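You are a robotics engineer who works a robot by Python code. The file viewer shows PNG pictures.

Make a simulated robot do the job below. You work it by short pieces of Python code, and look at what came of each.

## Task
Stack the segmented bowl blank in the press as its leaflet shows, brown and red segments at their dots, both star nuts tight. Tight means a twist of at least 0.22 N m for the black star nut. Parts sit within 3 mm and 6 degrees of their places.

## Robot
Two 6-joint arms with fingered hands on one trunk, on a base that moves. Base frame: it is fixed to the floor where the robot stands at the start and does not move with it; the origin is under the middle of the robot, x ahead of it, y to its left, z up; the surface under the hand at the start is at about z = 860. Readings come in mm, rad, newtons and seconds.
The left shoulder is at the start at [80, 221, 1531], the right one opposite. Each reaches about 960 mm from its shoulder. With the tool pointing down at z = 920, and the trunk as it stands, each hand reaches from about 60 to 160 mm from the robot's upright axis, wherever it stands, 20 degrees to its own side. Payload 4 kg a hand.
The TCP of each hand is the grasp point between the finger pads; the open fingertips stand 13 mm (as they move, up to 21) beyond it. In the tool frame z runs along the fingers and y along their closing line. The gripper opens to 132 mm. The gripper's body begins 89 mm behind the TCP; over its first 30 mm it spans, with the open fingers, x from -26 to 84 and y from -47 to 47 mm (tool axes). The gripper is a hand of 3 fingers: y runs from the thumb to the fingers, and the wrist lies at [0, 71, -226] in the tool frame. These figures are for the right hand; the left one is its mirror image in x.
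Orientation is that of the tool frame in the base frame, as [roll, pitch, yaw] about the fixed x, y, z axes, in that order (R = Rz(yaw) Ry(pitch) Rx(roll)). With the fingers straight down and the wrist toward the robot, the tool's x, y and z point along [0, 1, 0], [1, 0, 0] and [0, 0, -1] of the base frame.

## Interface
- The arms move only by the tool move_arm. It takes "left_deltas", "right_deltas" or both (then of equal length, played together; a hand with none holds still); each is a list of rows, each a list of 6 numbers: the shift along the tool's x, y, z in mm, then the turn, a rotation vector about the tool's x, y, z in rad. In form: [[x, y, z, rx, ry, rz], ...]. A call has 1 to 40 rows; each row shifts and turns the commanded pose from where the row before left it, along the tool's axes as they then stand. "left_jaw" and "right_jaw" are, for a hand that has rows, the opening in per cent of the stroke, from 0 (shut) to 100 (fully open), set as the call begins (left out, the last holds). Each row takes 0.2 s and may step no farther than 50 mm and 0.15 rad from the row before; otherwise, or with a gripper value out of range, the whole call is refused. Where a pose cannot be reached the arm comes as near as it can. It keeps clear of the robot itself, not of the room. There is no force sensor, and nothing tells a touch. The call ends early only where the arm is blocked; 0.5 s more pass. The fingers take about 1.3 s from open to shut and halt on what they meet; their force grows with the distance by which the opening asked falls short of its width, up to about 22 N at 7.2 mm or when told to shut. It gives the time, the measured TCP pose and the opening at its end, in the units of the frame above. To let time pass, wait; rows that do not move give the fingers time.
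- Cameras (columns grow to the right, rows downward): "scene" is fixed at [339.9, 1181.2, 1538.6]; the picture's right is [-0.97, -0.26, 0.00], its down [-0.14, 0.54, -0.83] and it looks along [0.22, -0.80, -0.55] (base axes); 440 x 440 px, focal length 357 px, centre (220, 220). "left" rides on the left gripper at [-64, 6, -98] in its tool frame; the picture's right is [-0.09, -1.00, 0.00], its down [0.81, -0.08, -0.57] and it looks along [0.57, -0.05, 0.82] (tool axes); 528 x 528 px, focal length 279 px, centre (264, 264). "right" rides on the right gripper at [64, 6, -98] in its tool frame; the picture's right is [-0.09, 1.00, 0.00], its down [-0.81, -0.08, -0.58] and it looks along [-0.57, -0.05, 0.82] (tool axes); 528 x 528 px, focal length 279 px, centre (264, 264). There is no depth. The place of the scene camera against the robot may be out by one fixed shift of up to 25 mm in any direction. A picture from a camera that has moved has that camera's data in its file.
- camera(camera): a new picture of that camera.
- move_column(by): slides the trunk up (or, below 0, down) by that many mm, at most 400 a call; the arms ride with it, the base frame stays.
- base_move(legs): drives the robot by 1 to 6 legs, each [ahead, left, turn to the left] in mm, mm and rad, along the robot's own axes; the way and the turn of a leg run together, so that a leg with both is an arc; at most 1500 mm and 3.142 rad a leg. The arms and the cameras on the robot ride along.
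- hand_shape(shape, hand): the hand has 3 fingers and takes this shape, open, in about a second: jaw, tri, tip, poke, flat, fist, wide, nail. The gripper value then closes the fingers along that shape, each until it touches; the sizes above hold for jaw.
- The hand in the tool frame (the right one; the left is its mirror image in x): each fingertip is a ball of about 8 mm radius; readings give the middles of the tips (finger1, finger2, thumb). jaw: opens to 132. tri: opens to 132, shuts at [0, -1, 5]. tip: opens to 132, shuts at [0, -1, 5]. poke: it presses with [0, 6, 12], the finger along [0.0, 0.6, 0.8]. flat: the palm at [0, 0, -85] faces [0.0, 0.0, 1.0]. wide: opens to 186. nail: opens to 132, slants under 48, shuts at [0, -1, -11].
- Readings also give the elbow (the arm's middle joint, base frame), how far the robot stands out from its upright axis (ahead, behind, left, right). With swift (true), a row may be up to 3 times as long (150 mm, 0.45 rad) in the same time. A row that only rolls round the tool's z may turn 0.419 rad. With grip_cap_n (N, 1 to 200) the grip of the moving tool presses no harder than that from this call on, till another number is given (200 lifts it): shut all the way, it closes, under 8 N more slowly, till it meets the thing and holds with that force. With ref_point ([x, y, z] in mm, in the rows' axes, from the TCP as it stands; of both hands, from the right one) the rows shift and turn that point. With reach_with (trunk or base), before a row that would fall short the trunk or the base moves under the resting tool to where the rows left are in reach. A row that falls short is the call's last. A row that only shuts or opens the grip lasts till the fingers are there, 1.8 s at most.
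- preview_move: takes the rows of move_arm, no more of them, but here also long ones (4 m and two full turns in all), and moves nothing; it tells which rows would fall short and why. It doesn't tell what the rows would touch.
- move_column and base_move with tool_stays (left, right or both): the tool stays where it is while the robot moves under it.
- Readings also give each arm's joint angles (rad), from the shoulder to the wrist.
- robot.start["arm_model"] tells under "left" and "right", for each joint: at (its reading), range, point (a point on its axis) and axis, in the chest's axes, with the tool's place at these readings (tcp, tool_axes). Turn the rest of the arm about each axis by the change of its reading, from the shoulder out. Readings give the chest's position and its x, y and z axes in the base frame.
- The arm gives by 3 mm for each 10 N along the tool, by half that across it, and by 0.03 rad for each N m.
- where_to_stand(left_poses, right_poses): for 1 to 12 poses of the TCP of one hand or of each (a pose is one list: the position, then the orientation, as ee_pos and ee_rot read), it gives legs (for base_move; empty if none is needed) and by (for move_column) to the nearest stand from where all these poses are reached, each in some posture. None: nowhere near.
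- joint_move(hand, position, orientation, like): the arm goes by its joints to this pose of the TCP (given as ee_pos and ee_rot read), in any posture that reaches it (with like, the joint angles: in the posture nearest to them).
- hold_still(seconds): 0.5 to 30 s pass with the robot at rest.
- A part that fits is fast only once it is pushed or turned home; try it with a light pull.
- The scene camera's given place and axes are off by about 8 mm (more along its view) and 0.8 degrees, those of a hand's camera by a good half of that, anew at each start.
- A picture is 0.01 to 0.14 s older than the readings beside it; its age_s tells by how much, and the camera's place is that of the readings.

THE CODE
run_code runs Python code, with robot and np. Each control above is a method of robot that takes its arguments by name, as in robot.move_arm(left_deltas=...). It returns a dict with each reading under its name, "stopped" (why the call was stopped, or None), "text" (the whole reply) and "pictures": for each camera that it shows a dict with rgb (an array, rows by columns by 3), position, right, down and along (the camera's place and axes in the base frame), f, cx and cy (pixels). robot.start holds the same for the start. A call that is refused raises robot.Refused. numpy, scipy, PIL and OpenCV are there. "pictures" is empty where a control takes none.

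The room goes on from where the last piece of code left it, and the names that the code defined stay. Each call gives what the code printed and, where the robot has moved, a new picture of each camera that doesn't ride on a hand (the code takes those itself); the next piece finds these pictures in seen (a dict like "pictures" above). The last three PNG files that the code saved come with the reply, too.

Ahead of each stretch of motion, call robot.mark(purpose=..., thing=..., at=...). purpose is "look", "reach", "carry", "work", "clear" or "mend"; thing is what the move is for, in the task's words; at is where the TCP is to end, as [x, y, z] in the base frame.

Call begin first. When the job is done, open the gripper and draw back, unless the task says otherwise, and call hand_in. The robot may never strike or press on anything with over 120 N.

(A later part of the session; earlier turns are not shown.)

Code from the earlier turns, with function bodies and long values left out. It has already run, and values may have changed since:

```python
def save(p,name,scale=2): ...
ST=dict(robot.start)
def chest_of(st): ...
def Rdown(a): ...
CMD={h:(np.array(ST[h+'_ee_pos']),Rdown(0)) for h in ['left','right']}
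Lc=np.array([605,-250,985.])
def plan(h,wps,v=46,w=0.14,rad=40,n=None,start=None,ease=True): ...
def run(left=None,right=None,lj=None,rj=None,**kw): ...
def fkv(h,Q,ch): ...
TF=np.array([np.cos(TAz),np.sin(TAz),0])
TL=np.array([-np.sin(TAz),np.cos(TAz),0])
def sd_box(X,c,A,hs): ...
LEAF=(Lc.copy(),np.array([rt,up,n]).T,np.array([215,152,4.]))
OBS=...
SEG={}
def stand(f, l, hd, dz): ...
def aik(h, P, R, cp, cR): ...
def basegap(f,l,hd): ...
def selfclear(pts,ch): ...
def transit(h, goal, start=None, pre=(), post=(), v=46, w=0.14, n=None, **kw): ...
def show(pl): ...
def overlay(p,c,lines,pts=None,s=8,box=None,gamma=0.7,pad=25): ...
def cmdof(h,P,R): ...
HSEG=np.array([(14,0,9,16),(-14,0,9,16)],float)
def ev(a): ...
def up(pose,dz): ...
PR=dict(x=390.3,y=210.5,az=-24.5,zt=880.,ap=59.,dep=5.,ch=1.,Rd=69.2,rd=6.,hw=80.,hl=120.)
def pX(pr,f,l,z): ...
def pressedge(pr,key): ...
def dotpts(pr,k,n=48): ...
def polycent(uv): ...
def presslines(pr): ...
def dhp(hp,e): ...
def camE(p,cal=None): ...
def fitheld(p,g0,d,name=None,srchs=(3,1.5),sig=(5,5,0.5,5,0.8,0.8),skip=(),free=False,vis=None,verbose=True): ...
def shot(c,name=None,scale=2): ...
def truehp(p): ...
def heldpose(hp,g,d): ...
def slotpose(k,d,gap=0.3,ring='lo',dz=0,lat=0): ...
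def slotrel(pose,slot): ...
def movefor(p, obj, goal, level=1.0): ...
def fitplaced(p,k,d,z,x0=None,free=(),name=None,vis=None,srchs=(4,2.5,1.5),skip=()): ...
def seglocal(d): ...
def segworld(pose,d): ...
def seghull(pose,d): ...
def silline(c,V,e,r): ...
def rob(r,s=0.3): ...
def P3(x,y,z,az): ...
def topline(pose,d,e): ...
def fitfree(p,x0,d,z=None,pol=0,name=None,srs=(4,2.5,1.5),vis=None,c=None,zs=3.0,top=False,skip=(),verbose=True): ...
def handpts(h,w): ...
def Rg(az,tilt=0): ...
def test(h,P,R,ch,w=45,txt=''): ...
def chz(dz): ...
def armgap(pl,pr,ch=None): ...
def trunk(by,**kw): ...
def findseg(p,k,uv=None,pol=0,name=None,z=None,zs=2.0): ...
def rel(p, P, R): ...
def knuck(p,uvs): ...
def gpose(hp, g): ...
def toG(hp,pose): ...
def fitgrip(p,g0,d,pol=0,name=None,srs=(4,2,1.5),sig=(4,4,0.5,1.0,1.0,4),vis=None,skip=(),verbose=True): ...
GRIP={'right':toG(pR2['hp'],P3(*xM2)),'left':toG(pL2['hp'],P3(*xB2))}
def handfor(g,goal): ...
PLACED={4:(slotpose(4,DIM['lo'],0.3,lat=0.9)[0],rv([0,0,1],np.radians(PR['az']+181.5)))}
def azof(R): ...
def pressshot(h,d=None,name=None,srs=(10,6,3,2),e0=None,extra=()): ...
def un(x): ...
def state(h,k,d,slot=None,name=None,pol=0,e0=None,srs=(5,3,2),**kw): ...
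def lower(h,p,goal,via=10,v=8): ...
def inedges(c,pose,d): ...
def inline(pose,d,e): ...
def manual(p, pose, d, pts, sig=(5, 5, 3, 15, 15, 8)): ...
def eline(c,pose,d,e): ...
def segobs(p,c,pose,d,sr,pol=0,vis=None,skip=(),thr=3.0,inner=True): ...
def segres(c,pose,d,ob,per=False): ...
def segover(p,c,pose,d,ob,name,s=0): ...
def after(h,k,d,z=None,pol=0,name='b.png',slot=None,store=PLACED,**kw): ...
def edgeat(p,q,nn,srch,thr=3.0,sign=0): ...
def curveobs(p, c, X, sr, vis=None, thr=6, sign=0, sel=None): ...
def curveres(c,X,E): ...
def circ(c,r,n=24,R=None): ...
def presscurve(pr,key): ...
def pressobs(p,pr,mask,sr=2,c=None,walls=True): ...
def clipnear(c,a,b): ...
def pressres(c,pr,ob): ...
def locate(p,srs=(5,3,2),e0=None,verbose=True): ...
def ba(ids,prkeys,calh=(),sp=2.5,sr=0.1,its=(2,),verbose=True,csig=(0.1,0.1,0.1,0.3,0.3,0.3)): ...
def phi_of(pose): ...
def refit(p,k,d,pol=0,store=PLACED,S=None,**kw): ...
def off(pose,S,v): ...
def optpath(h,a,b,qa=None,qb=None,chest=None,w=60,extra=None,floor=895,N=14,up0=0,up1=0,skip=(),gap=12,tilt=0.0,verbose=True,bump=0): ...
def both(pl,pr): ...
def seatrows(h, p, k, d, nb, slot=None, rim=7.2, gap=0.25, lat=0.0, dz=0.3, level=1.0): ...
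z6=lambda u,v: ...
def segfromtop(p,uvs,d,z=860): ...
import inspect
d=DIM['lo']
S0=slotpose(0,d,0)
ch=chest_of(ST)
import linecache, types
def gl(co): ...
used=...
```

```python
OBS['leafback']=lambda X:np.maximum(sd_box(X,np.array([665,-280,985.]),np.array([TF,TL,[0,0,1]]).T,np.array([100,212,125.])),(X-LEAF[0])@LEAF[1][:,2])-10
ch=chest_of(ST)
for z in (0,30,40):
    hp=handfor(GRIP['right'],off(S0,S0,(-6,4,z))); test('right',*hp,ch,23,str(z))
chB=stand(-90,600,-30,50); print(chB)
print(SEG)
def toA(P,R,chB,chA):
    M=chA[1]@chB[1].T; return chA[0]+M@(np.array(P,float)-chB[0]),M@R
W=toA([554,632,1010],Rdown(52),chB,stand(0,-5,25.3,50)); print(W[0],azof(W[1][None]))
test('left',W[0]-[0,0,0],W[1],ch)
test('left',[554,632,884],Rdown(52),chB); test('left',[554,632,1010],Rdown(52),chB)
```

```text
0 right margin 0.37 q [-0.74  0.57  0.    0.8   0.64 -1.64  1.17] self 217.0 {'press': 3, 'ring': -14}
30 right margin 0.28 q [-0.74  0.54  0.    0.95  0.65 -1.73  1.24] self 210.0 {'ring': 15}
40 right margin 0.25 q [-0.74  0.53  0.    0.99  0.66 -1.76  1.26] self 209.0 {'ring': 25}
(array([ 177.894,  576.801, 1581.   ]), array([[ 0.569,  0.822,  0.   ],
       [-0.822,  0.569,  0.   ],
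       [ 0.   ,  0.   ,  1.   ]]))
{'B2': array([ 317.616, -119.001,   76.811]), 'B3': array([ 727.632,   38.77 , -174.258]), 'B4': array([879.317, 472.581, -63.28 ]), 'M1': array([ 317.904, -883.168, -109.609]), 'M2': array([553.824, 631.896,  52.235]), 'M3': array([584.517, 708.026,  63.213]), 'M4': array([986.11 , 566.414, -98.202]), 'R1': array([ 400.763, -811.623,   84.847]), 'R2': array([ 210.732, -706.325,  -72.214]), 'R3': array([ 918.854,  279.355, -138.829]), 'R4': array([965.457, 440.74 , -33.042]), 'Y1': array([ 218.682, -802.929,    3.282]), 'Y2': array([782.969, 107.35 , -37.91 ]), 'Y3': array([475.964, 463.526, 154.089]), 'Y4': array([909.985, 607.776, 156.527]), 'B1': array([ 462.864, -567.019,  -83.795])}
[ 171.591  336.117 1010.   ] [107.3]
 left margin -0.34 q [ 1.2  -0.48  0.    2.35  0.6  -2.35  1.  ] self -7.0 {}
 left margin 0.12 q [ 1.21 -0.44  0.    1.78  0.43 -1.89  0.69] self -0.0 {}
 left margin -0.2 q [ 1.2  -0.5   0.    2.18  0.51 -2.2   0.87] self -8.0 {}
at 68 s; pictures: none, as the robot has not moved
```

```python
def mg(h,Ps,Rs,ch):
    Q,m=aik(h,np.array(Ps,float),np.array(Rs),*ch); _,_,pts=fkv(h,Q,ch); return np.minimum(m,(selfclear(pts,ch)+12)/100)
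def tasks_lo():
    T_={}
    for k in ['M2','M3','M4','B4']:
        s=SEG[k]; T_[k]=[([s[0],s[1],z],Rg(s[2],-7 if k=='B4' else 0)) for z in (884,930)]
    for k in (1,2,3,5):
        Sx=slotpose(k,d,0); T_['s%d'%k]=[(Sx[0]+[0,0,z],Rg(PR['az']+45*k,-7 if k==2 else 0)) for z in (23,70)]
    return T_
TK=tasks_lo(); Pk=[x[0] for v in TK.values() for x in v]; Rk=[x[1] for v in TK.values() for x in v]
resl=[]
for f_ in range(-200,100,20):
  for l_ in range(300,900,40):
    for hd in range(-60,50,10):
        g_,c_=basegap(f_,l_,hd)
        if g_<25 or c_<40: continue
        M=np.array([mg('left',Pk,Rk,stand(f_,l_,hd,dz)).reshape(-1,2).min(1) for dz in (50,0,-50,-100)])
        resl.append((M.min(1).max(),M.max(0).min(),f_,l_,hd,int(M.min(1).argmax()),M[M.min(1).argmax()].round(2)))
resl.sort(key=lambda x:-x[0])
print(list(TK))
for r_ in resl[:12]: print(r_)
resl.sort(key=lambda x:-x[1])
for r_ in resl[:8]: print(r_)
```

```text
['M2', 'M3', 'M4', 'B4', 's1', 's2', 's3', 's5']
(np.float64(-0.037644099991016824), np.float64(-0.030169695526111928), -80, 740, -50, 0, array([ 0.15, -0.03,  0.12,  0.06,  0.65,  0.22,  0.68, -0.04]))
(np.float64(-0.04628070279956109), np.float64(-0.04628070279956109), -40, 700, -40, 0, array([ 0.03, -0.05,  0.4 ,  0.03,  0.67,  0.16,  0.74,  0.01]))
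(np.float64(-0.07932298808336435), np.float64(0.01483035942940547), -140, 780, -60, 1, array([ 0.1 , -0.08,  0.01, -0.01,  0.49,  0.31,  0.49,  0.09]))
(np.float64(-0.09064896946814782), np.float64(-0.00111353348403199), -120, 740, -50, 1, array([-0.03, -0.09,  0.13, -0.03,  0.5 ,  0.28,  0.51,  0.08]))
(np.float64(-0.0907937801183909), np.float64(-0.04218479703654296), -180, 820, -60, 2, array([-0.08, -0.05, -0.06, -0.09,  0.42,  0.32,  0.38,  0.09]))
(np.float64(-0.10257858365895922), np.float64(-0.06488223921670033), -120, 780, -60, 1, array([ 0.09, -0.1 ,  0.28, -0.05,  0.5 ,  0.26,  0.54,  0.07]))
(np.float64(-0.11477016561617948), np.float64(0.008217393902825165), -100, 740, -50, 1, array([ 0.02, -0.11,  0.36, -0.06,  0.51,  0.24,  0.56,  0.05]))
(np.float64(-0.13444489622695932), np.float64(-0.13444489622695932), -80, 700, -50, 0, array([ 0.04, -0.13,  0.06,  0.08,  0.6 ,  0.25,  0.66,  0.11]))
(np.float64(-0.13658190700035105), np.float64(-0.012575561844282532), -140, 740, -50, 1, array([-0.04, -0.07, -0.14,  0.01,  0.48,  0.33,  0.46,  0.1 ]))
(np.float64(-0.13948829431058044), np.float64(-0.13948829431058044), -60, 700, -40, 0, array([-0.14, -0.02,  0.15,  0.06,  0.65,  0.21,  0.69, -0.  ]))
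(np.float64(-0.14083603367154018), np.float64(-0.14083603367154018), -60, 740, -50, 0, array([ 0.17, -0.14,  0.37,  0.03,  0.67,  0.16,  0.73, -0.02]))
(np.float64(-0.1508665867282916), np.float64(-0.10476265953198861), -160, 820, -60, 2, array([-0.15, -0.06,  0.22, -0.14,  0.42,  0.28,  0.42,  0.06]))
(np.float64(-0.15899497897186654), np.float64(0.07877319102546942), -180, 780, -60, 2, array([-0.02, -0.16, -0.08, -0.08,  0.35,  0.35,  0.34,  0.02]))
(np.float64(-0.17972372419191496), np.float64(0.027037478429103867), -160, 780, -60, 2, array([-0.02, -0.18,  0.2 , -0.12,  0.37,  0.31,  0.38, -0.01]))
(np.float64(-0.07932298808336435), np.float64(0.01483035942940547), -140, 780, -60, 1, array([ 0.1 , -0.08,  0.01, -0.01,  0.49,  0.31,  0.49,  0.09]))
(np.float64(-0.11477016561617948), np.float64(0.008217393902825165), -100, 740, -50, 1, array([ 0.02, -0.11,  0.36, -0.06,  0.51,  0.24,  0.56,  0.05]))
(np.float64(-0.16908134283138132), np.float64(0.00361131803785085), -160, 740, -50, 2, array([-0.03, -0.17,  0.05, -0.1 ,  0.36,  0.34,  0.36,  0.  ]))
(np.float64(-0.29810020969394485), np.float64(0.0013273996809535524), -180, 700, -50, 2, array([-0.14, -0.24, -0.3 , -0.03,  0.29,  0.42,  0.28, -0.02]))
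(np.float64(-0.26887318712265745), np.float64(0.0010631839556416445), -160, 660, -40, 2, array([-0.14, -0.25, -0.27, -0.04,  0.29,  0.41,  0.28, -0.02]))
(np.float64(-0.09064896946814782), np.float64(-0.00111353348403199), -120, 740, -50, 1, array([-0.03, -0.09,  0.13, -0.03,  0.5 ,  0.28,  0.51,  0.08]))
at 68 s; pictures: none, as the robot has not moved
```

```python
def mg(h,Ps,Rs,ch,obs=('wall','wall2','leaf','leafback','sample')):
    Q,m=aik(h,np.array(Ps,float),np.array(Rs),*ch); P_,R_,pts=fkv(h,Q,ch)
    return np.minimum(m,(selfclear(pts,ch)+20)/100)
def wallok(h,P,R,w=45):
    H=handpts(h,w); X=np.array(P)+H[:,:3]@R.T; return min((OBS[k](X)-H[:,3]).min() for k in ('wall','wall2','leaf','leafback','sample','bowl'))
TK={}
for k in ['M2','M3','M4','B4','R1','R2','R3','R4','Y1','Y2','Y3','Y4']:
    s=SEG[k]
    for rev in (0,180): TK[k+('r' if rev else '')]=[([s[0],s[1],z],Rg(s[2]+rev,-7 if k=='B4' else 0)) for z in (884,915)]
for k in (1,2,3,5):
    Sx=slotpose(k,d,0); TK['s%d'%k]=[(Sx[0]+[0,0,z],Rg(PR['az']+45*k,-7 if k==2 else 0)) for z in (23,65)]
for k in range(8):
    a_=PR['az']+22.5+45*k; TK['u%d'%k]=[(np.r_[PR['x'],PR['y'],z]+ev(a_)*52,Rg(a_)) for z in (923,960)]
for k in range(8):
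    a_=PR['az']+22.5+45*k; TK['u%dr'%k]=[(np.r_[PR['x'],PR['y'],z]+ev(a_)*52,Rg(a_+180)) for z in (923,960)]
KEYS=list(TK); Pk=[x[0] for v in TK.values() for x in v]; Rk=[x[1] for v in TK.values() for x in v]
WK={h:np.array([wallok(h,*TK[k][0]) for k in KEYS]) for h in ('left','right')}
for h in WK: print(h,{k:round(x) for k,x in zip(KEYS,WK[h]) if x<15})
DZS=(50,0,-50,-100,-150,-200); FM={}
for f_ in range(-200,120,20):
  for l_ in range(-200,900,40):
    for hd in range(-60,70,10):
        g_,c_=basegap(f_,l_,hd)
        if g_<25 or c_<40: continue
        FM[(f_,l_,hd)]={h:np.array([mg(h,Pk,Rk,stand(f_,l_,hd,dz)).reshape(-1,2).min(1) for dz in DZS]) for h in ('left','right')}
print(len(FM))
```

```text
left {'M4': 11, 'M4r': -24, 'R1': -13, 'R1r': -11, 'R3r': -18, 'R4': -32, 'Y1': 14, 'Y1r': 3, 'Y2': -8, 'Y4': -9}
right {'M4': 11, 'M4r': -24, 'R1r': -17, 'R3': -14, 'R3r': -17, 'R4': -32, 'Y1r': 3, 'Y2': -8, 'Y4r': -17}
4259
at 68 s; pictures: none, as the robot has not moved
```

```python
KI={k:i for i,k in enumerate(KEYS)}
def best(groups,top=6,dzfree=True,show=True):
    # groups: list of (hand,[keys]) ; every key may use its own trunk height if dzfree
    out=[]
    for st_,m in FM.items():
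        if dzfree: v=min(m[h][:,KI[k]].max() for h,ks in groups for k in ks)
        else: v=np.min([m[h][:,KI[k]] for h,ks in groups for k in ks],0).max()
        out.append((round(float(v),2),st_))
    out.sort(reverse=True)
    if show: print(groups,out[:top])
    return out
best([('left',['M2','M3','s1','s5'])],dzfree=False)
best([('left',['M2','M3','s3','s5'])],dzfree=False)
best([('left',['M2','M3','s1','s3'])],dzfree=False)
best([('left',['M4','B4','s2','s3'])],dzfree=False)
best([('left',['M4','B4','s2','s1'])],dzfree=False)
best([('left',['M4','B4','s2','s5'])],dzfree=False)
best([('left',['M4','B4','s2','s3'])])
best([('left',['M4','B4','s2','s1','s3']),('right',['M2','M3'])])
best([('left',['M2','s1']),('right',['M3','s5'])])
best([('left',['M3','s1']),('right',['M2','s5'])])
for k in KEYS[:28]:
    print(k,[ (h[0],FM[(0,0,30)][h][:,KI[k]].max().round(2)) for h in WK],end='; ')
```

```text
[('left', ['M2', 'M3', 's1', 's5'])] [(0.11, (-40, 400, 50)), (0.11, (-80, 400, 40)), (0.11, (-160, 520, 0)), (0.11, (-180, 440, 10)), (0.11, (-200, 480, 0)), (0.1, (-60, 480, 30))]
[('left', ['M2', 'M3', 's3', 's5'])] [(0.15, (-100, 440, 40)), (0.15, (-140, 400, 30)), (0.15, (-180, 400, 20)), (0.12, (-120, 400, 30)), (0.12, (-160, 440, 40)), (0.12, (-160, 400, 20))]
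[('left', ['M2', 'M3', 's1', 's3'])] [(0.21, (0, 840, -30)), (0.21, (-20, 880, -40)), (0.21, (-40, 760, 0)), (0.2, (40, 840, -30)), (0.2, (20, 840, -30)), (0.19, (20, 840, -40))]
[('left', ['M4', 'B4', 's2', 's3'])] [(0.14, (40, 320, -20)), (0.13, (-80, 720, -60)), (0.12, (-60, 680, -40)), (0.11, (20, 360, -40)), (0.1, (-40, 680, -30)), (0.1, (-60, 720, -40))]
[('left', ['M4', 'B4', 's2', 's1'])] [(0.13, (-80, 720, -60)), (0.12, (-60, 680, -40)), (0.1, (-40, 680, -30)), (0.1, (-60, 720, -40)), (0.1, (-80, 760, -50)), (0.1, (-80, 760, -60))]
[('left', ['M4', 'B4', 's2', 's5'])] [(0.12, (-60, 680, -40)), (0.1, (-80, 760, -60)), (0.1, (-80, 720, -50)), (0.09, (-60, 720, -50)), (0.08, (-60, 760, -60)), (0.08, (-80, 720, -60))]
[('left', ['M4', 'B4', 's2', 's3'])] [(0.32, (40, 320, -20)), (0.32, (0, 320, -20)), (0.3, (20, 320, -20)), (0.3, (-100, 560, -50)), (0.29, (40, 280, -10)), (0.29, (-20, 360, -30))]
[('left', ['M4', 'B4', 's2', 's1', 's3']), ('right', ['M2', 'M3'])] [(0.15, (-120, 880, -60)), (0.13, (-100, 840, -50)), (0.11, (-80, 840, -40)), (0.11, (-100, 880, -50)), (0.11, (-100, 880, -60)), (0.11, (-120, 840, -60))]
[('left', ['M2', 's1']), ('right', ['M3', 's5'])] [(0.22, (-120, 880, -40)), (0.22, (-140, 880, -30)), (0.21, (-100, 880, -40)), (0.2, (-120, 840, -30)), (0.19, (-160, 880, -40)), (0.18, (-120, 880, -30))]
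[('left', ['M3', 's1']), ('right', ['M2', 's5'])] [(0.26, (-80, 880, -60)), (0.21, (-140, 880, -60)), (0.19, (-60, 880, -60)), (0.19, (-80, 800, -50)), (0.19, (-120, 880, -60)), (0.18, (-120, 840, -60))]
M2 [('l', np.float64(-0.38)), ('r', np.float64(-5.6))]; M2r [('l', np.float64(0.18)), ('r', np.float64(-3.33))]; M3 [('l', np.float64(-1.5)), ('r', np.float64(-6.94))]; M3r [('l', np.float64(0.3)), ('r', np.float64(-4.64))]; M4 [('l', np.float64(-4.36)), ('r', np.float64(-7.22))]; M4r [('l', np.float64(-5.44)), ('r', np.float64(-8.98))]; B4 [('l', np.float64(-2.86)), ('r', np.float64(-5.57))]; B4r [('l', np.float64(-2.61)), ('r', np.float64(-5.92))]; R1 [('l', np.float64(-5.6)), ('r', np.float64(0.53))]; R1r [('l', np.float64(-7.72)), ('r', np.float64(-0.81))]; R2 [('l', np.float64(-5.39)), ('r', np.float64(-0.04))]; R2r [('l', np.float64(-3.12)), ('r', np.float64(0.01))]; R3 [('l', np.float64(-1.95)), ('r', np.float64(-3.3))]; R3r [('l', np.float64(-3.75)), ('r', np.float64(-5.56))]; R4 [('l', np.float64(-4.78)), ('r', np.float64(-6.95))]; R4r [('l', np.float64(-3.19)), ('r', np.float64(-6.16))]; Y1 [('l', np.float64(-5.97)), ('r', np.float64(0.26))]; Y1r [('l', np.float64(-5.75)), ('r', np.float64(0.3))]; Y2 [('l', np.float64(-1.8)), ('r', np.float64(-1.74))]; Y2r [('l', np.float64(0.19)), ('r', np.float64(-0.71))]; Y3 [('l', np.float64(0.83)), ('r', np.float64(-1.46))]; Y3r [('l', np.float64(0.21)), ('r', np.float64(-1.59))]; Y4 [('l', np.float64(-3.23)), ('r', np.float64(-7.25))]; Y4r [('l', np.float64(-4.77)), ('r', np.float64(-8.09))]; s1 [('l', np.float64(-0.18)), ('r', np.float64(-0.12))]; s2 [('l', np.float64(0.12)), ('r', np.float64(-0.06))]; s3 [('l', np.float64(0.48)), ('r', np.float64(0.06))]; s5 [('l', np.float64(0.65)), ('r', np.float64(0.77))];
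at 68 s; pictures: none, as the robot has not moved
```

```python
def ranges(st_,h,keys,th=0.08):
    m=FM[st_][h]; return ' '.join(f"{k}:"+(f"{max(z for z,v in zip(DZS,m[:,KI[k]]) if v>th)}..{min(z for z,v in zip(DZS,m[:,KI[k]]) if v>th)}" if m[:,KI[k]].max()>th else '-') for k in keys)
o=best([('left',['M4','B4','s2','s3','R3','R4r','Y4r','Y2r'])]);
o2=best([('left',['M4','B4','s2','s1','R3','R4r','Y4r','Y2r'])]);
o3=best([('left',['M4','B4','s2','s5','R3','R4r','Y4r','Y2r'])]);
ks=['M2','M3','M4','B4','R3','R4r','Y2r','Y3','Y3r','Y4r','s1','s2','s3','s5']+['u%d'%k for k in range(8)]
for st_ in [o[0][1],o[1][1],o2[0][1],o3[0][1],(40,320,-20)]:
    print(st_,ranges(st_,'left',ks)); print('    right',ranges(st_,'right',ks))
for a_ in (['s1','s5'],['s3','s5'],['s1','s3']): best([('left',['M2','M3']+a_)])
```

```text
[('left', ['M4', 'B4', 's2', 's3', 'R3', 'R4r', 'Y4r', 'Y2r'])] [(0.05, (-100, 720, -60)), (0.04, (-60, 640, -30)), (0.03, (20, 320, -30)), (0.03, (-100, 720, -50)), (0.02, (-80, 680, -40)), (0.02, (-80, 680, -50))]
[('left', ['M4', 'B4', 's2', 's1', 'R3', 'R4r', 'Y4r', 'Y2r'])] [(0.05, (-100, 720, -60)), (0.04, (-60, 640, -30)), (0.03, (-100, 720, -50)), (0.02, (-80, 680, -40)), (0.02, (-80, 680, -50)), (0.01, (100, 280, -20))]
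[('left', ['M4', 'B4', 's2', 's5', 'R3', 'R4r', 'Y4r', 'Y2r'])] [(0.05, (-100, 720, -60)), (0.04, (-60, 640, -30)), (0.03, (-100, 720, -50)), (0.02, (-80, 680, -40)), (0.02, (-80, 680, -50)), (0.01, (-100, 720, -40))]
(-100, 720, -60) M2:- M3:- M4:0..-150 B4:50..50 R3:-50..-200 R4r:50..-200 Y2r:0..-200 Y3:50..-100 Y3r:- Y4r:- s1:50..-150 s2:50..-200 s3:50..-200 s5:50..50 u0:50..0 u1:50..-200 u2:- u3:50..-150 u4:50..0 u5:- u6:- u7:-
    right M2:- M3:- M4:- B4:- R3:- R4r:- Y2r:- Y3:50..-50 Y3r:- Y4r:- s1:-50..-50 s2:50..-150 s3:50..-200 s5:50..-200 u0:- u1:0..-50 u2:50..-200 u3:- u4:50..-200 u5:50..-100 u6:- u7:-
(-60, 640, -30) M2:- M3:- M4:0..-150 B4:50..50 R3:-50..-200 R4r:50..-50 Y2r:-50..-200 Y3:50..-100 Y3r:- Y4r:- s1:50..-150 s2:50..-200 s3:50..-200 s5:50..50 u0:50..-50 u1:50..-200 u2:- u3:50..-200 u4:50..0 u5:- u6:- u7:-
    right M2:- M3:- M4:- B4:- R3:- R4r:- Y2r:- Y3:50..-200 Y3r:- Y4r:- s1:- s2:50..-50 s3:50..-200 s5:50..-150 u0:- u1:50..50 u2:50..-100 u3:50..-150 u4:50..-200 u5:50..-50 u6:- u7:-
(-100, 720, -60) M2:- M3:- M4:0..-150 B4:50..50 R3:-50..-200 R4r:50..-200 Y2r:0..-200 Y3:50..-100 Y3r:- Y4r:- s1:50..-150 s2:50..-200 s3:50..-200 s5:50..50 u0:50..0 u1:50..-200 u2:- u3:50..-150 u4:50..0 u5:- u6:- u7:-
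    right M2:- M3:- M4:- B4:- R3:- R4r:- Y2r:- Y3:50..-50 Y3r:- Y4r:- s1:-50..-50 s2:50..-150 s3:50..-200 s5:50..-200 u0:- u1:0..-50 u2:50..-200 u3:- u4:50..-200 u5:50..-100 u6:- u7:-
(-100, 720, -60) M2:- M3:- M4:0..-150 B4:50..50 R3:-50..-200 R4r:50..-200 Y2r:0..-200 Y3:50..-100 Y3r:- Y4r:- s1:50..-150 s2:50..-200 s3:50..-200 s5:50..50 u0:50..0 u1:50..-200 u2:- u3:50..-150 u4:50..0 u5:- u6:- u7:-
    right M2:- M3:- M4:- B4:- R3:- R4r:- Y2r:- Y3:50..-50 Y3r:- Y4r:- s1:-50..-50 s2:50..-150 s3:50..-200 s5:50..-200 u0:- u1:0..-50 u2:50..-200 u3:- u4:50..-200 u5:50..-100 u6:- u7:-
(40, 320, -20) M2:- M3:- M4:-50..-200 B4:50..-50 R3:50..-200 R4r:50..-200 Y2r:- Y3:- Y3r:- Y4r:- s1:50..0 s2:50..-50 s3:50..-50 s5:- u0:- u1:50..-50 u2:50..0 u3:50..-50 u4:50..50 u5:- u6:- u7:-
    right M2:- M3:- M4:- B4:- R3:- R4r:- Y2r:-200..-200 Y3:0..-200 Y3r:-50..-100 Y4r:- s1:- s2:- s3:50..0 s5:- u0:- u1:- u2:- u3:50..-50 u4:50..-150 u5:50..-150 u6:50..-100 u7:-
[('left', ['M2', 'M3', 's1', 's5'])] [(0.25, (-120, 560, 30)), (0.25, (-160, 560, 20)), (0.25, (-200, 560, 10)), (0.23, (-120, 520, 40)), (0.22, (-140, 560, 20)), (0.22, (-180, 520, 20))]
[('left', ['M2', 'M3', 's3', 's5'])] [(0.2, (-80, 600, 10)), (0.19, (-200, 640, -20)), (0.18, (-120, 600, 0)), (0.18, (-120, 480, 50)), (0.18, (-120, 440, 40)), (0.18, (-140, 600, 0))]
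[('left', ['M2', 'M3', 's1', 's3'])] [(0.51, (0, 840, -10)), (0.51, (-40, 840, -20)), (0.5, (-20, 800, -10)), (0.49, (20, 840, -10)), (0.49, (0, 880, -20)), (0.48, (-40, 800, -10))]
at 68 s; pictures: none, as the robot has not moved
```

```python
TK2={}
for tl in (0,-7):
    for k in ['M2','M3','M4','B4']:
        s=SEG[k]; TK2[(k,tl)]=[([s[0],s[1],z],Rg(s[2],tl)) for z in (883,910)]
    for k in (1,2,3,5):
        Sx=slotpose(k,d,0); TK2[(k,tl)]=[(Sx[0]+[0,0,z],Rg(PR['az']+45*k,tl)) for z in (23,60)]
K2=list(TK2); P2=[x[0] for v in TK2.values() for x in v]; R2=[x[1] for v in TK2.values() for x in v]
import itertools
out=[]
for f_ in range(-200,40,20):
  for l_ in range(500,960,20):
    for hd in range(-80,20,10):
        g_,c_=basegap(f_,l_,hd)
        if g_<25 or c_<40: continue
        M=np.array([mg('left',P2,R2,stand(f_,l_,hd,dz)).reshape(-1,2).min(1) for dz in (55,0,-50)])
        for mode,m in (('one',M[0]),('free',M.max(0))):
            m=dict(zip(K2,m)); b=min(m[('B4',-7)],m[(2,-7)])
            v=max(min([b]+[max(min(m[(a_,tl)],m[(s_,tl)]) for tl in (0,-7)) for a_,s_ in zip(('M2','M3','M4'),pm_)]) for pm_ in itertools.permutations((1,3,5)))
            out.append((round(float(v),2),mode,f_,l_,hd))
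for mode in ('one','free'):
    o=sorted([x for x in out if x[1]==mode],reverse=True); print(o[:10])
    x=o[0]; M=np.array([mg('left',P2,R2,stand(*x[2:],dz)).reshape(-1,2).min(1) for dz in (55,0,-50)]); print({k:M[:,i].round(2).tolist() for i,k in enumerate(K2)})
```

```text
[(0.14, 'one', -60, 680, -40), (0.09, 'one', -40, 700, -40), (0.07, 'one', -80, 740, -50), (-0.01, 'one', -80, 720, -50), (-0.02, 'one', -60, 760, -50), (-0.03, 'one', -60, 700, -40), (-0.05, 'one', -20, 720, -40), (-0.05, 'one', -60, 740, -50), (-0.05, 'one', -100, 780, -60), (-0.05, 'one', -100, 740, -50)]
{('M2', 0): [0.15, 0.03, -0.09], ('M3', 0): [0.0, -0.14, -0.27], ('M4', 0): [0.06, 0.41, 0.28], ('B4', 0): [0.1, -0.08, -0.21], (1, 0): [0.66, 0.53, 0.42], (2, 0): [0.31, 0.26, 0.22], (3, 0): [0.7, 0.62, 0.55], (5, 0): [0.18, 0.02, -0.11], ('M2', -7): [-0.12, -0.18, -0.22], ('M3', -7): [0.14, 0.0, -0.13], ('M4', -7): [0.18, 0.43, 0.3], ('B4', -7): [0.15, -0.02, -0.16], (1, -7): [0.65, 0.51, 0.39], (2, -7): [0.24, 0.2, 0.18], (3, -7): [0.6, 0.54, 0.49], (5, -7): [0.22, 0.06, -0.07]}
[(0.18, 'free', -120, 720, -50), (0.15, 'free', -100, 740, -50), (0.14, 'free', -60, 680, -40), (0.14, 'free', -120, 800, -60), (0.13, 'free', -80, 680, -40), (0.13, 'free', -160, 720, -50), (0.13, 'free', -180, 840, -70), (0.12, 'free', -100, 660, -40), (0.12, 'free', -140, 660, -40), (0.11, 'free', -80, 660, -40)]
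{('M2', 0): [0.19, 0.07, -0.05], ('M3', 0): [0.05, -0.09, -0.21], ('M4', 0): [-0.47, 0.1, 0.34], ('B4', 0): [-0.17, 0.0, -0.15], (1, 0): [0.62, 0.49, 0.38], (2, 0): [0.44, 0.37, 0.32], (3, 0): [0.58, 0.51, 0.45], (5, 0): [0.1, 0.07, -0.05], ('M2', -7): [0.02, -0.03, -0.05], ('M3', -7): [0.18, 0.04, -0.09], ('M4', -7): [-0.34, 0.23, 0.36], ('B4', -7): [0.19, 0.04, -0.1], (1, -7): [0.63, 0.49, 0.36], (2, -7): [0.36, 0.31, 0.28], (3, -7): [0.49, 0.43, 0.39], (5, -7): [0.27, 0.11, -0.02]}
at 68 s; pictures: none, as the robot has not moved
```

```python
for st_ in [(-60,680,-40),(-100,700,-46)]:
    chB=stand(*st_,55); print(st_,basegap(*st_))
    for k,tl in [('M2',0),('M3',-7),('M4',-7),('B4',-7)]:
        s=SEG[k]
        for z in (883,920): test('left',[s[0],s[1],z],Rg(s[2],tl),chB,45,k)
    for k,tl in [(1,0),(2,-7),(3,-7),(5,-7)]:
        Sx=slotpose(k,d,0); test('left',Sx[0]+[0,0,23],Rg(PR['az']+45*k,tl),chB,34,str(k))
```

```text
(-60, 680, -40) (np.float64(32.70564004693523), np.float64(167.7398328966988))
M2 left margin 0.22 q [ 1.37 -0.61  0.    1.84  0.43 -1.79  0.66] self 7.0 {}
M2 left margin 0.13 q [ 1.36 -0.64  0.    1.98  0.44 -1.88  0.7 ] self 4.0 {}
M3 left margin 0.14 q [ 1.72 -0.54  0.    1.84  0.28 -1.8   0.51] self 69.0 {}
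M3 left margin 0.12 q [ 1.72 -0.58  0.    1.97  0.29 -1.89  0.54] self 70.0 {}
M4 left margin 0.18 q [ 0.88  0.54  0.    0.62 -0.6  -1.3  -1.25] self 302.0 {'sample': 7}
M4 left margin 0.57 q [ 0.88  0.46  0.    0.87 -0.58 -1.44 -1.35] self 277.0 {'sample': 7}
B4 left margin 0.24 q [ 0.65  0.35  0.    0.94 -0.33 -1.76 -0.6 ] self 242.0 {}
B4 left margin 0.12 q [ 0.65  0.31  0.    1.11 -0.34 -1.89 -0.65] self 228.0 {}
1 left margin 0.75 q [-0.36  0.13 -0.    1.27  0.71 -1.26  1.68] self 135.0 {'press': 3, 'ring': -14}
2 left margin 0.27 q [-0.54  0.01 -0.    1.43  0.22 -0.9   2.73] self 98.0 {'rod1': 3, 'press': 1, 'ring': -17}
3 left margin 0.65 q [-0.72  0.04 -0.    1.4  -0.4  -1.   -2.35] self 96.0 {'press': 1, 'ring': -17}
5 left margin 0.35 q [-0.76  0.45 -0.    0.83 -0.44 -1.66 -0.85] self 187.0 {'press': 1, 'ring': -17}
(-100, 700, -46) (np.float64(64.40691477165862), np.float64(194.2187444789252))
M2 left margin 0.23 q [ 1.36 -0.55  0.    1.82  0.48 -1.78  0.77] self 11.0 {}
M2 left margin 0.15 q [ 1.36 -0.58  0.    1.95  0.5  -1.86  0.82] self 8.0 {}
M3 left margin 0.17 q [ 1.69 -0.5   0.    1.81  0.34 -1.78  0.65] self 62.0 {}
M3 left margin 0.14 q [ 1.69 -0.53  0.    1.94  0.35 -1.87  0.68] self 63.0 {}
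M4 left margin -0.17 q [ 0.98  0.77  0.    0.21 -0.64 -1.15 -1.13] self 359.0 {'sample': 8}
M4 left margin 0.22 q [ 0.98  0.6   0.    0.65 -0.59 -1.36 -1.29] self 315.0 {'sample': 7}
B4 left margin 0.31 q [ 0.77  0.47  0.    0.75 -0.33 -1.7  -0.59] self 280.0 {}
B4 left margin 0.16 q [ 0.77  0.41  0.    0.96 -0.34 -1.84 -0.64] self 260.0 {}
1 left margin 0.72 q [-0.19  0.16 -0.    1.22  0.71 -1.29  1.62] self 156.0 {'press': 3, 'ring': -14}
2 left margin 0.36 q [-0.37  0.03 -0.    1.4   0.27 -0.92  2.64] self 109.0 {'rod1': 3, 'press': 1, 'ring': -17}
3 left margin 0.57 q [-0.54  0.05 -0.    1.38 -0.36 -0.97 -2.43] self 106.0 {'press': 1, 'ring': -17}
5 left margin 0.38 q [-0.6   0.46 -0.    0.81 -0.46 -1.63 -0.89] self 209.0 {'press': 1, 'ring': -17}
at 68 s; pictures: none, as the robot has not moved
```

```python
STB=(-78,685,-42); chB=stand(*STB,50); print(basegap(*STB))
chA=chest_of(ST); chA60=(chA[0]+[0,0,60],chA[1])
for P_,tl in [([575,650,980],-8),([590,660,980],-10),([600,650,985],-12)]:
    test('left',P_,Rg(52,tl),chB)
Wl=toA([590,660,980],Rg(52,-10),chB,chA); print(Wl[0],azof(Wl[1][None]))
test('left',*Wl,chA)
L0=CMD['left']
plL=transit('left',Wl,pre=[up(L0,30),up(L0,62)],width=34,floor=895,gap=12,up0=20,skip=('ring','press'))
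print(len(plL)); show(plL)
gR=cmdof('right',*handfor(GRIP['right'],off(S0,S0,(-6,4,36))))
R0_=CMD['right']
plR=transit('right',gR,pre=[up(R0_,22)],width=23,extra=HSEG,floor=880,gap=12,up0=10,up1=25,N=18)
print(len(plR)); show(plR)
both(plL,plR)
```

```text
(np.float64(45.44435930714283), np.float64(181.17026244721814))
 left margin 0.08 q [ 1.3  -0.66  0.    2.2   0.41 -1.93  0.86] self -10.0 {}
 left margin 0.08 q [ 1.31 -0.63  0.    2.19  0.38 -1.93  0.84] self -5.0 {}
 left margin 0.12 q [ 1.2  -0.62  0.    2.2   0.39 -1.89  0.95] self -24.0 {}
[131.782 339.942 920.376] [119.289]
 left margin 0.08 q [ 1.31 -0.63  0.    2.19  0.38 -1.93  0.84] self -5.0 {}
left clear {'rod2': 8, 'floor': 9} margin 0.08 self -5.0 tilt 35.0 zmax 956.0 len 417.0 300.0
33
[370. 161. 914.] az -114 tilt 7
[370. 161. 954.] az -113 tilt 7
[369. 165. 956.] az -106 tilt 9
[367. 175. 956.] az -99 tilt 12
[364. 187. 955.] az -91 tilt 14
[360. 202. 954.] az -84 tilt 16
[356. 218. 952.] az -76 tilt 18
[351. 235. 950.] az -68 tilt 20
[346. 253. 948.] az -61 tilt 22
[341. 270. 946.] az -53 tilt 23
[335. 288. 944.] az -44 tilt 25
[329. 305. 942.] az -36 tilt 27
[323. 322. 940.] az -28 tilt 28
[315. 338. 938.] az -20 tilt 30
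[307. 354. 936.] az -11 tilt 31
[298. 368. 934.] az -3 tilt 32
[288. 379. 933.] az 6 tilt 33
[278. 389. 932.] az 14 tilt 34
[267. 395. 931.] az 23 tilt 35
[255. 398. 931.] az 31 tilt 35
[244. 399. 931.] az 39 tilt 34
[233. 398. 930.] az 47 tilt 33
[222. 395. 930.] az 55 tilt 32
[211. 391. 929.] az 62 tilt 30
[200. 386. 929.] az 69 tilt 28
[190. 381. 929.] az 76 tilt 26
[180. 375. 929.] az 83 tilt 24
[170. 369. 929.] az 90 tilt 21
[160. 363. 929.] az 97 tilt 18
[151. 356. 928.] az 103 tilt 16
[143. 350. 926.] az 110 tilt 13
[135. 343. 923.] az 116 tilt 11
[132. 340. 920.] az 119 tilt 10
right clear {'leaf': 12, 'leafback': 9, 'wall': 24, 'glue': 12, 'press': 24, 'ring': 6, 'link': 26, 'floor': -1} margin 0.08 self 71.0 tilt 19.0 zmax 969.0 len 809.0 759.0
20
[ 464. -571.  904.] az -84 tilt 0
[ 473. -571.  927.] az -89 tilt 6
[ 463. -542.  943.] az -92 tilt 13
[ 443. -502.  950.] az -92 tilt 17
[ 427. -460.  955.] az -91 tilt 18
[ 420. -415.  960.] az -88 tilt 19
[ 421. -370.  963.] az -84 tilt 18
[ 424. -325.  965.] az -80 tilt 17
[ 428. -279.  968.] az -76 tilt 16
[ 432. -234.  969.] az -72 tilt 14
[ 435. -189.  967.] az -67 tilt 13
[ 437. -143.  965.] az -62 tilt 11
[439. -98. 962.] az -58 tilt 9
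[440. -52. 959.] az -53 tilt 8
[440.  -7. 956.] az -49 tilt 6
[439.  38. 954.] az -45 tilt 5
[437.  84. 952.] az -40 tilt 4
[435. 129. 949.] az -36 tilt 3
[432. 174. 942.] az -31 tilt 1
[431. 188. 931.] az -27 tilt 0
rows 33 arm gap 119.0 every row is in reach
at 68 s; pictures: scene
```

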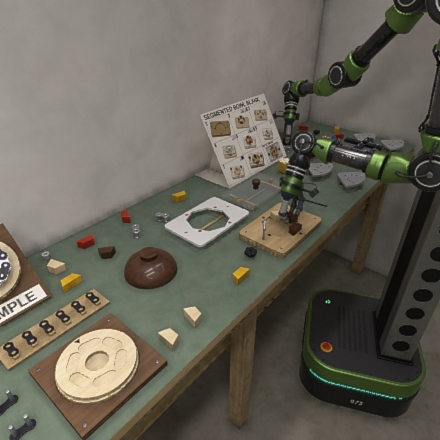

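```python
plR=transit('right',gR,pre=[up(R0_,22)],width=23,extra=HSEG,floor=880,gap=12,up0=10,up1=25,N=18,n=30)
if both(plL,plR):
    robot.mark(purpose='carry',thing='brown segment',at=[float(x) for x in gR[0]])
    run(left=plL,right=plR)
    p=pressshot('right',d,'a.png',e0=np.r_[1.5,3,0,0,0,0])
    GRIP['right']=fitgrip(p,GRIP['right'],d,name='b.png')
    print(slotrel(gpose(truehp(p),GRIP['right']),S0))
    overlay(p,camE(p),presslines(PR),s=2,box=(0,0,528,528)).save('c.png')
```

```text
right clear {'leaf': 12, 'leafback': 9, 'wall': 24, 'glue': 12, 'press': 24, 'ring': 6, 'link': 26, 'floor': -1} margin 0.08 self 71.0 tilt 19.0 zmax 969.0 len 809.0 759.0
rows 33 arm gap 118.0 every row is in reach
left t 75.8 pos [130.2 341.2 923.7] err [-1.6  1.3  3.3] rot err deg [-0.17 -0.16 -0.1 ] w 31.9 stopped None
right t 75.8 pos [428.5 191.2 936. ] err [-2.4  3.4  4.7] rot err deg [-0.04  0.06 -0.03] w 21.8 stopped None
locate 42 [-0.79 -1.96 -0.56  0.04 -0.06 -0.11] n 144 rms 0.11 dotc1 screw3 side0 side2 side3 wt1 wt2
grip change [-0.87  0.02 -0.4  -0.54 -0.58 -0.62] {'45': (-0.1, 46), 'i56': (0.11, 34), '67': (-0.27, 24), '47': (0.0, 27), '12': (-0.03, 28), 'v2': (0.31, 10), 'v1': (-0.48, 9)}
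[-7.93  2.1  37.37 -0.6  -0.7  -0.83]
at 76 s; pictures: scene, a.png, b.png, c.png
```

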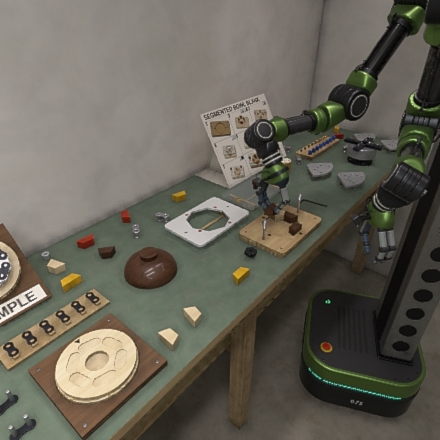

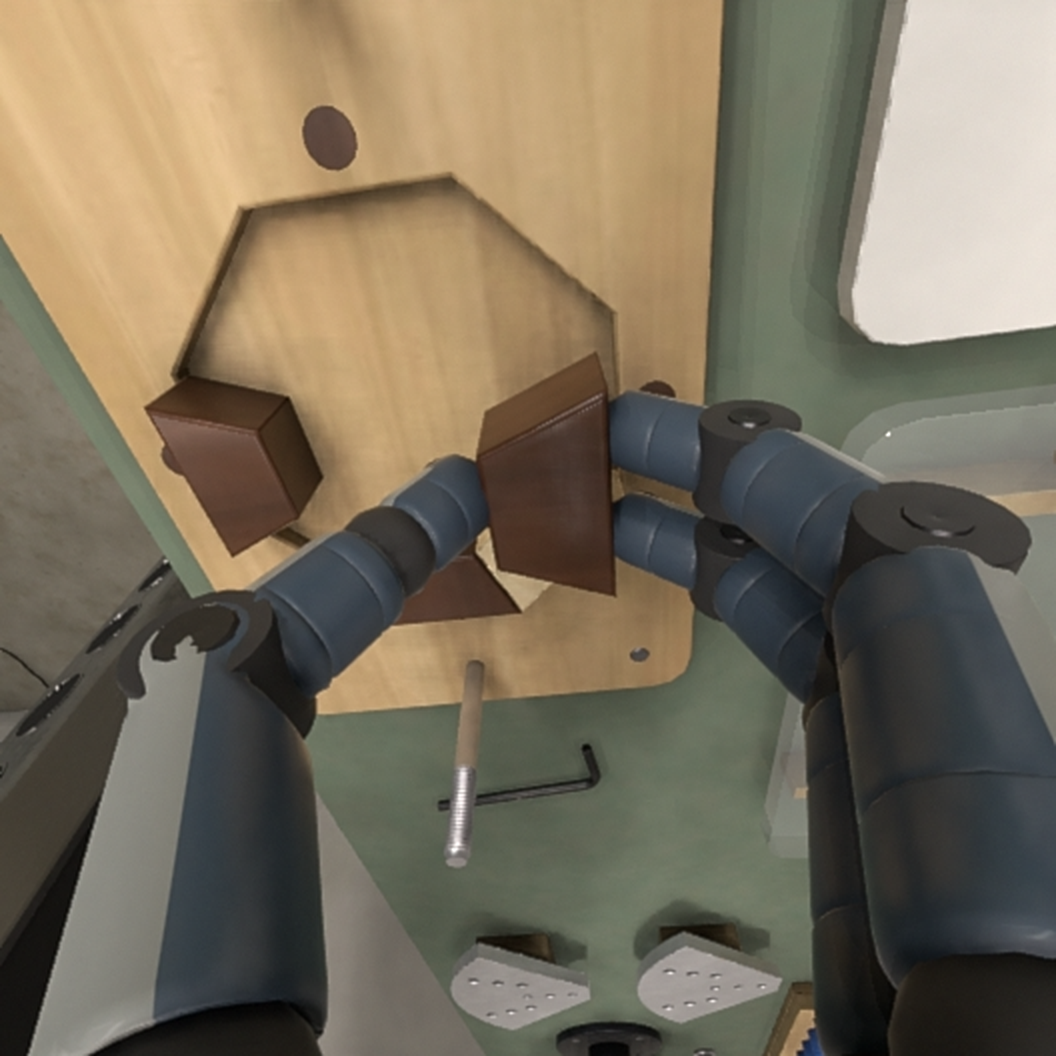

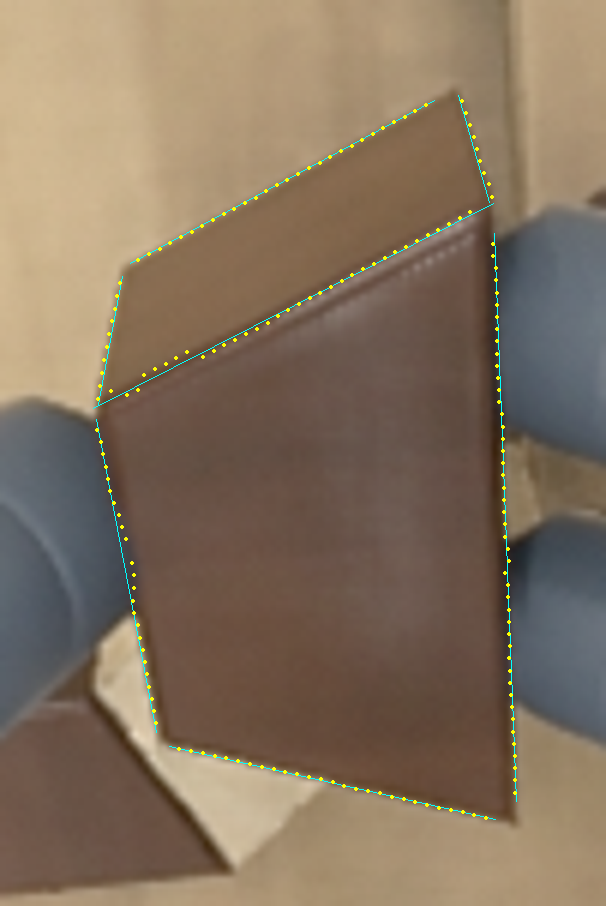

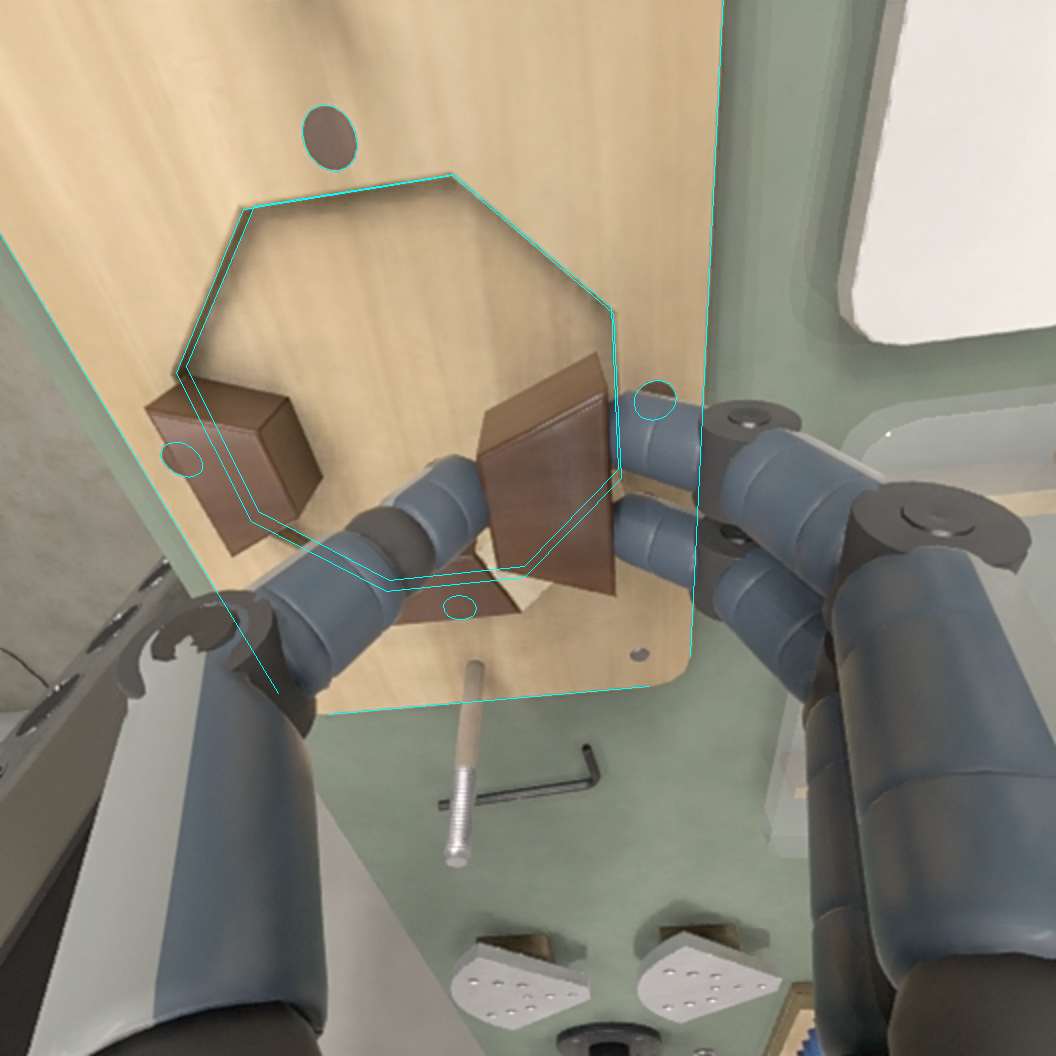

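```python
def seat1(h,p,S,nb,lat=0.0,level=1.0,endout=-1.2,zs=1.5):
    cur=gpose(truehp(p),GRIP[h]); r0=slotrel(cur,S); G=movefor(p,cur,S,level); z0=r0[2]
    o=(-10.5,-7.0*nb+lat) if nb else (-5,lat)
    e=(endout,lat-0.5*nb)
    W=[((*o,z0-4),1),((*o,zs+4),max(2,int(z0/12))),((*o,zs),1),((*e,zs-0.3),2)]
    out=[]; st=CMD[h]
    for w_,n_ in W:
        g=off(G,S,w_); out+=plan(h,[g],start=st,n=n_,ease=False); st=g
    print('  from',r0,'rows',len(out)); return out
pl=seat1('right',p,S0,-1,lat=0.7)
robot.mark(purpose='carry',thing='brown segment',at=[float(x) for x in pl[-1][0]])
run(right=pl)
p=state('right',0,d,name='b.png'); save(p,'a.png')
```

```text
from [-7.93  2.1  37.37 -0.6  -0.7  -0.83] rows 7
right t 77.7 pos [435.4 188.4 897.6] err [-1.4  4.5  2.5] rot err deg [ 0.17 -0.13  0.12] w 21.7 stopped None
locate 43 [-0.52 -1.9  -0.23  0.09 -0.15 -0.18] n 205 rms 0.17 dotc1 screw3 side0 side2 side3 wb3 wt1 wt2 wt3
grip change [-0.09 -0.05 -0.01  0.77  0.48  0.29] {'45': (-0.09, 46), 'i56': (-0.14, 34), '67': (-0.21, 24), '47': (-0.11, 27), '12': (0.11, 28), 'v2': (-0.09, 11), 'v1': (-0.43, 8)}
  in slot 0 out,lat,z,tilts,yaw [-2.55  2.02 -0.04  0.92  0.46  0.47] chest [0.0014, 0.0007, 1.0]
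at 78 s; pictures: scene, b.png, a.png
```

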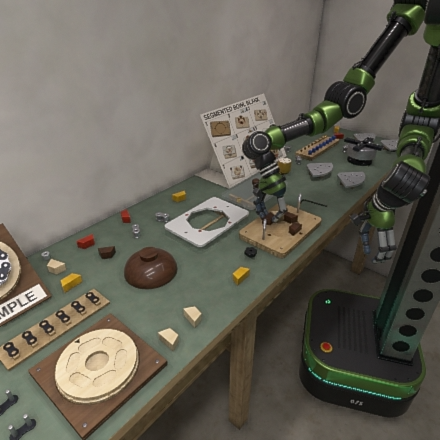

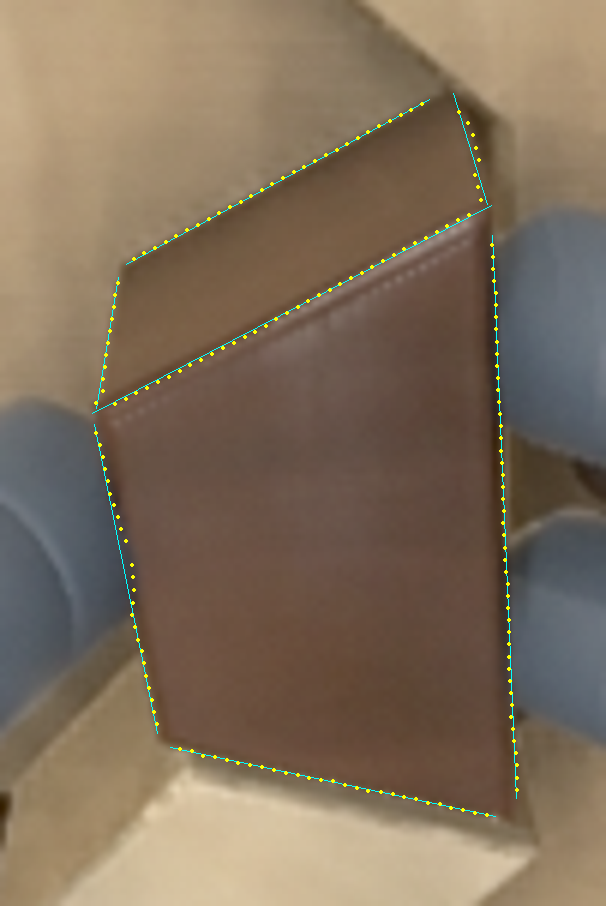

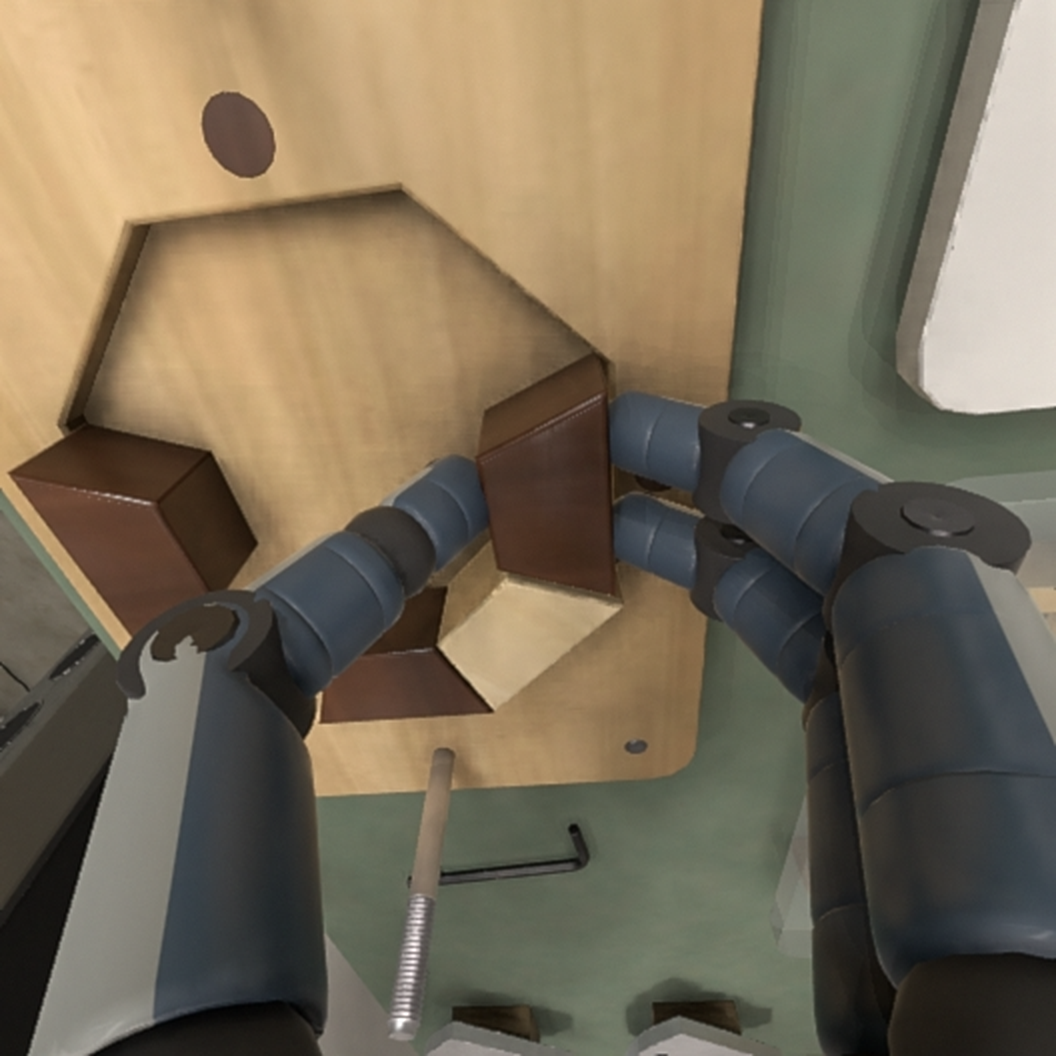

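```python
def home(h,p,S,out=-0.2,lat=0.0,dz=0.3,n=1):
    r0=slotrel(gpose(truehp(p),GRIP[h]),S); return plan(h,[off(CMD[h],S,(out-r0[0],lat-r0[1],dz-r0[2]))],n=n,ease=False)
pl=home('right',p,S0,lat=0.1,dz=0.4)
run(right=pl)
robot.mark(purpose='clear',thing='brown segment',at=[float(x) for x in pl[-1][0]])
run(right=[pl[-1]],rj=27)
p=after('right',0,d); refit(p,7,d,name='c.png'); save(p,'a.png')
```

```text
right t 78.4 pos [436.8 185.9 898.9] err [-1.3  4.7  3.3] rot err deg [ 0.17 -0.13  0.12] w 21.9 stopped None
right t 79.5 pos [437.  185.6 899. ] err [-1.1  4.4  3.4] rot err deg [-0.08 -0.    0.06] w 35.9 stopped None
locate 44 [ 0.05 -1.28  0.99  0.   -0.09 -0.11] n 214 rms 0.16 dotc0 dotc1 screw3 side0 side2 side3 wb3 wt1 wt2 wt3
seg [434.54 185.21 875.27 -24.95] {'45': (-0.05, 46), 'i56': (-0.61, 34), '67': (-0.21, 26), '47': (-1.05, 27), '12': (0.23, 28), 'v2': (0.02, 10), 'v1': (-0.82, 7)}
  placed 0 [-0.28  0.21  0.21  0.    0.   -0.19] chest [0.0014, 0.0008, 1.0]
seg [407.8  160.86 875.29 -70.46] {'45': (0.12, 37), 'i56': (0.23, 27), 'i67': (-0.72, 18), '47': (-0.05, 19), 'v1': (-0.82, 5), '23': (0.1, 18), 'v3': (0.44, 13)}
  placed 7 [-0.53 -0.29  0.23  0.    0.   -0.7 ]
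at 80 s; pictures: scene, b.png, c.png, a.png
```

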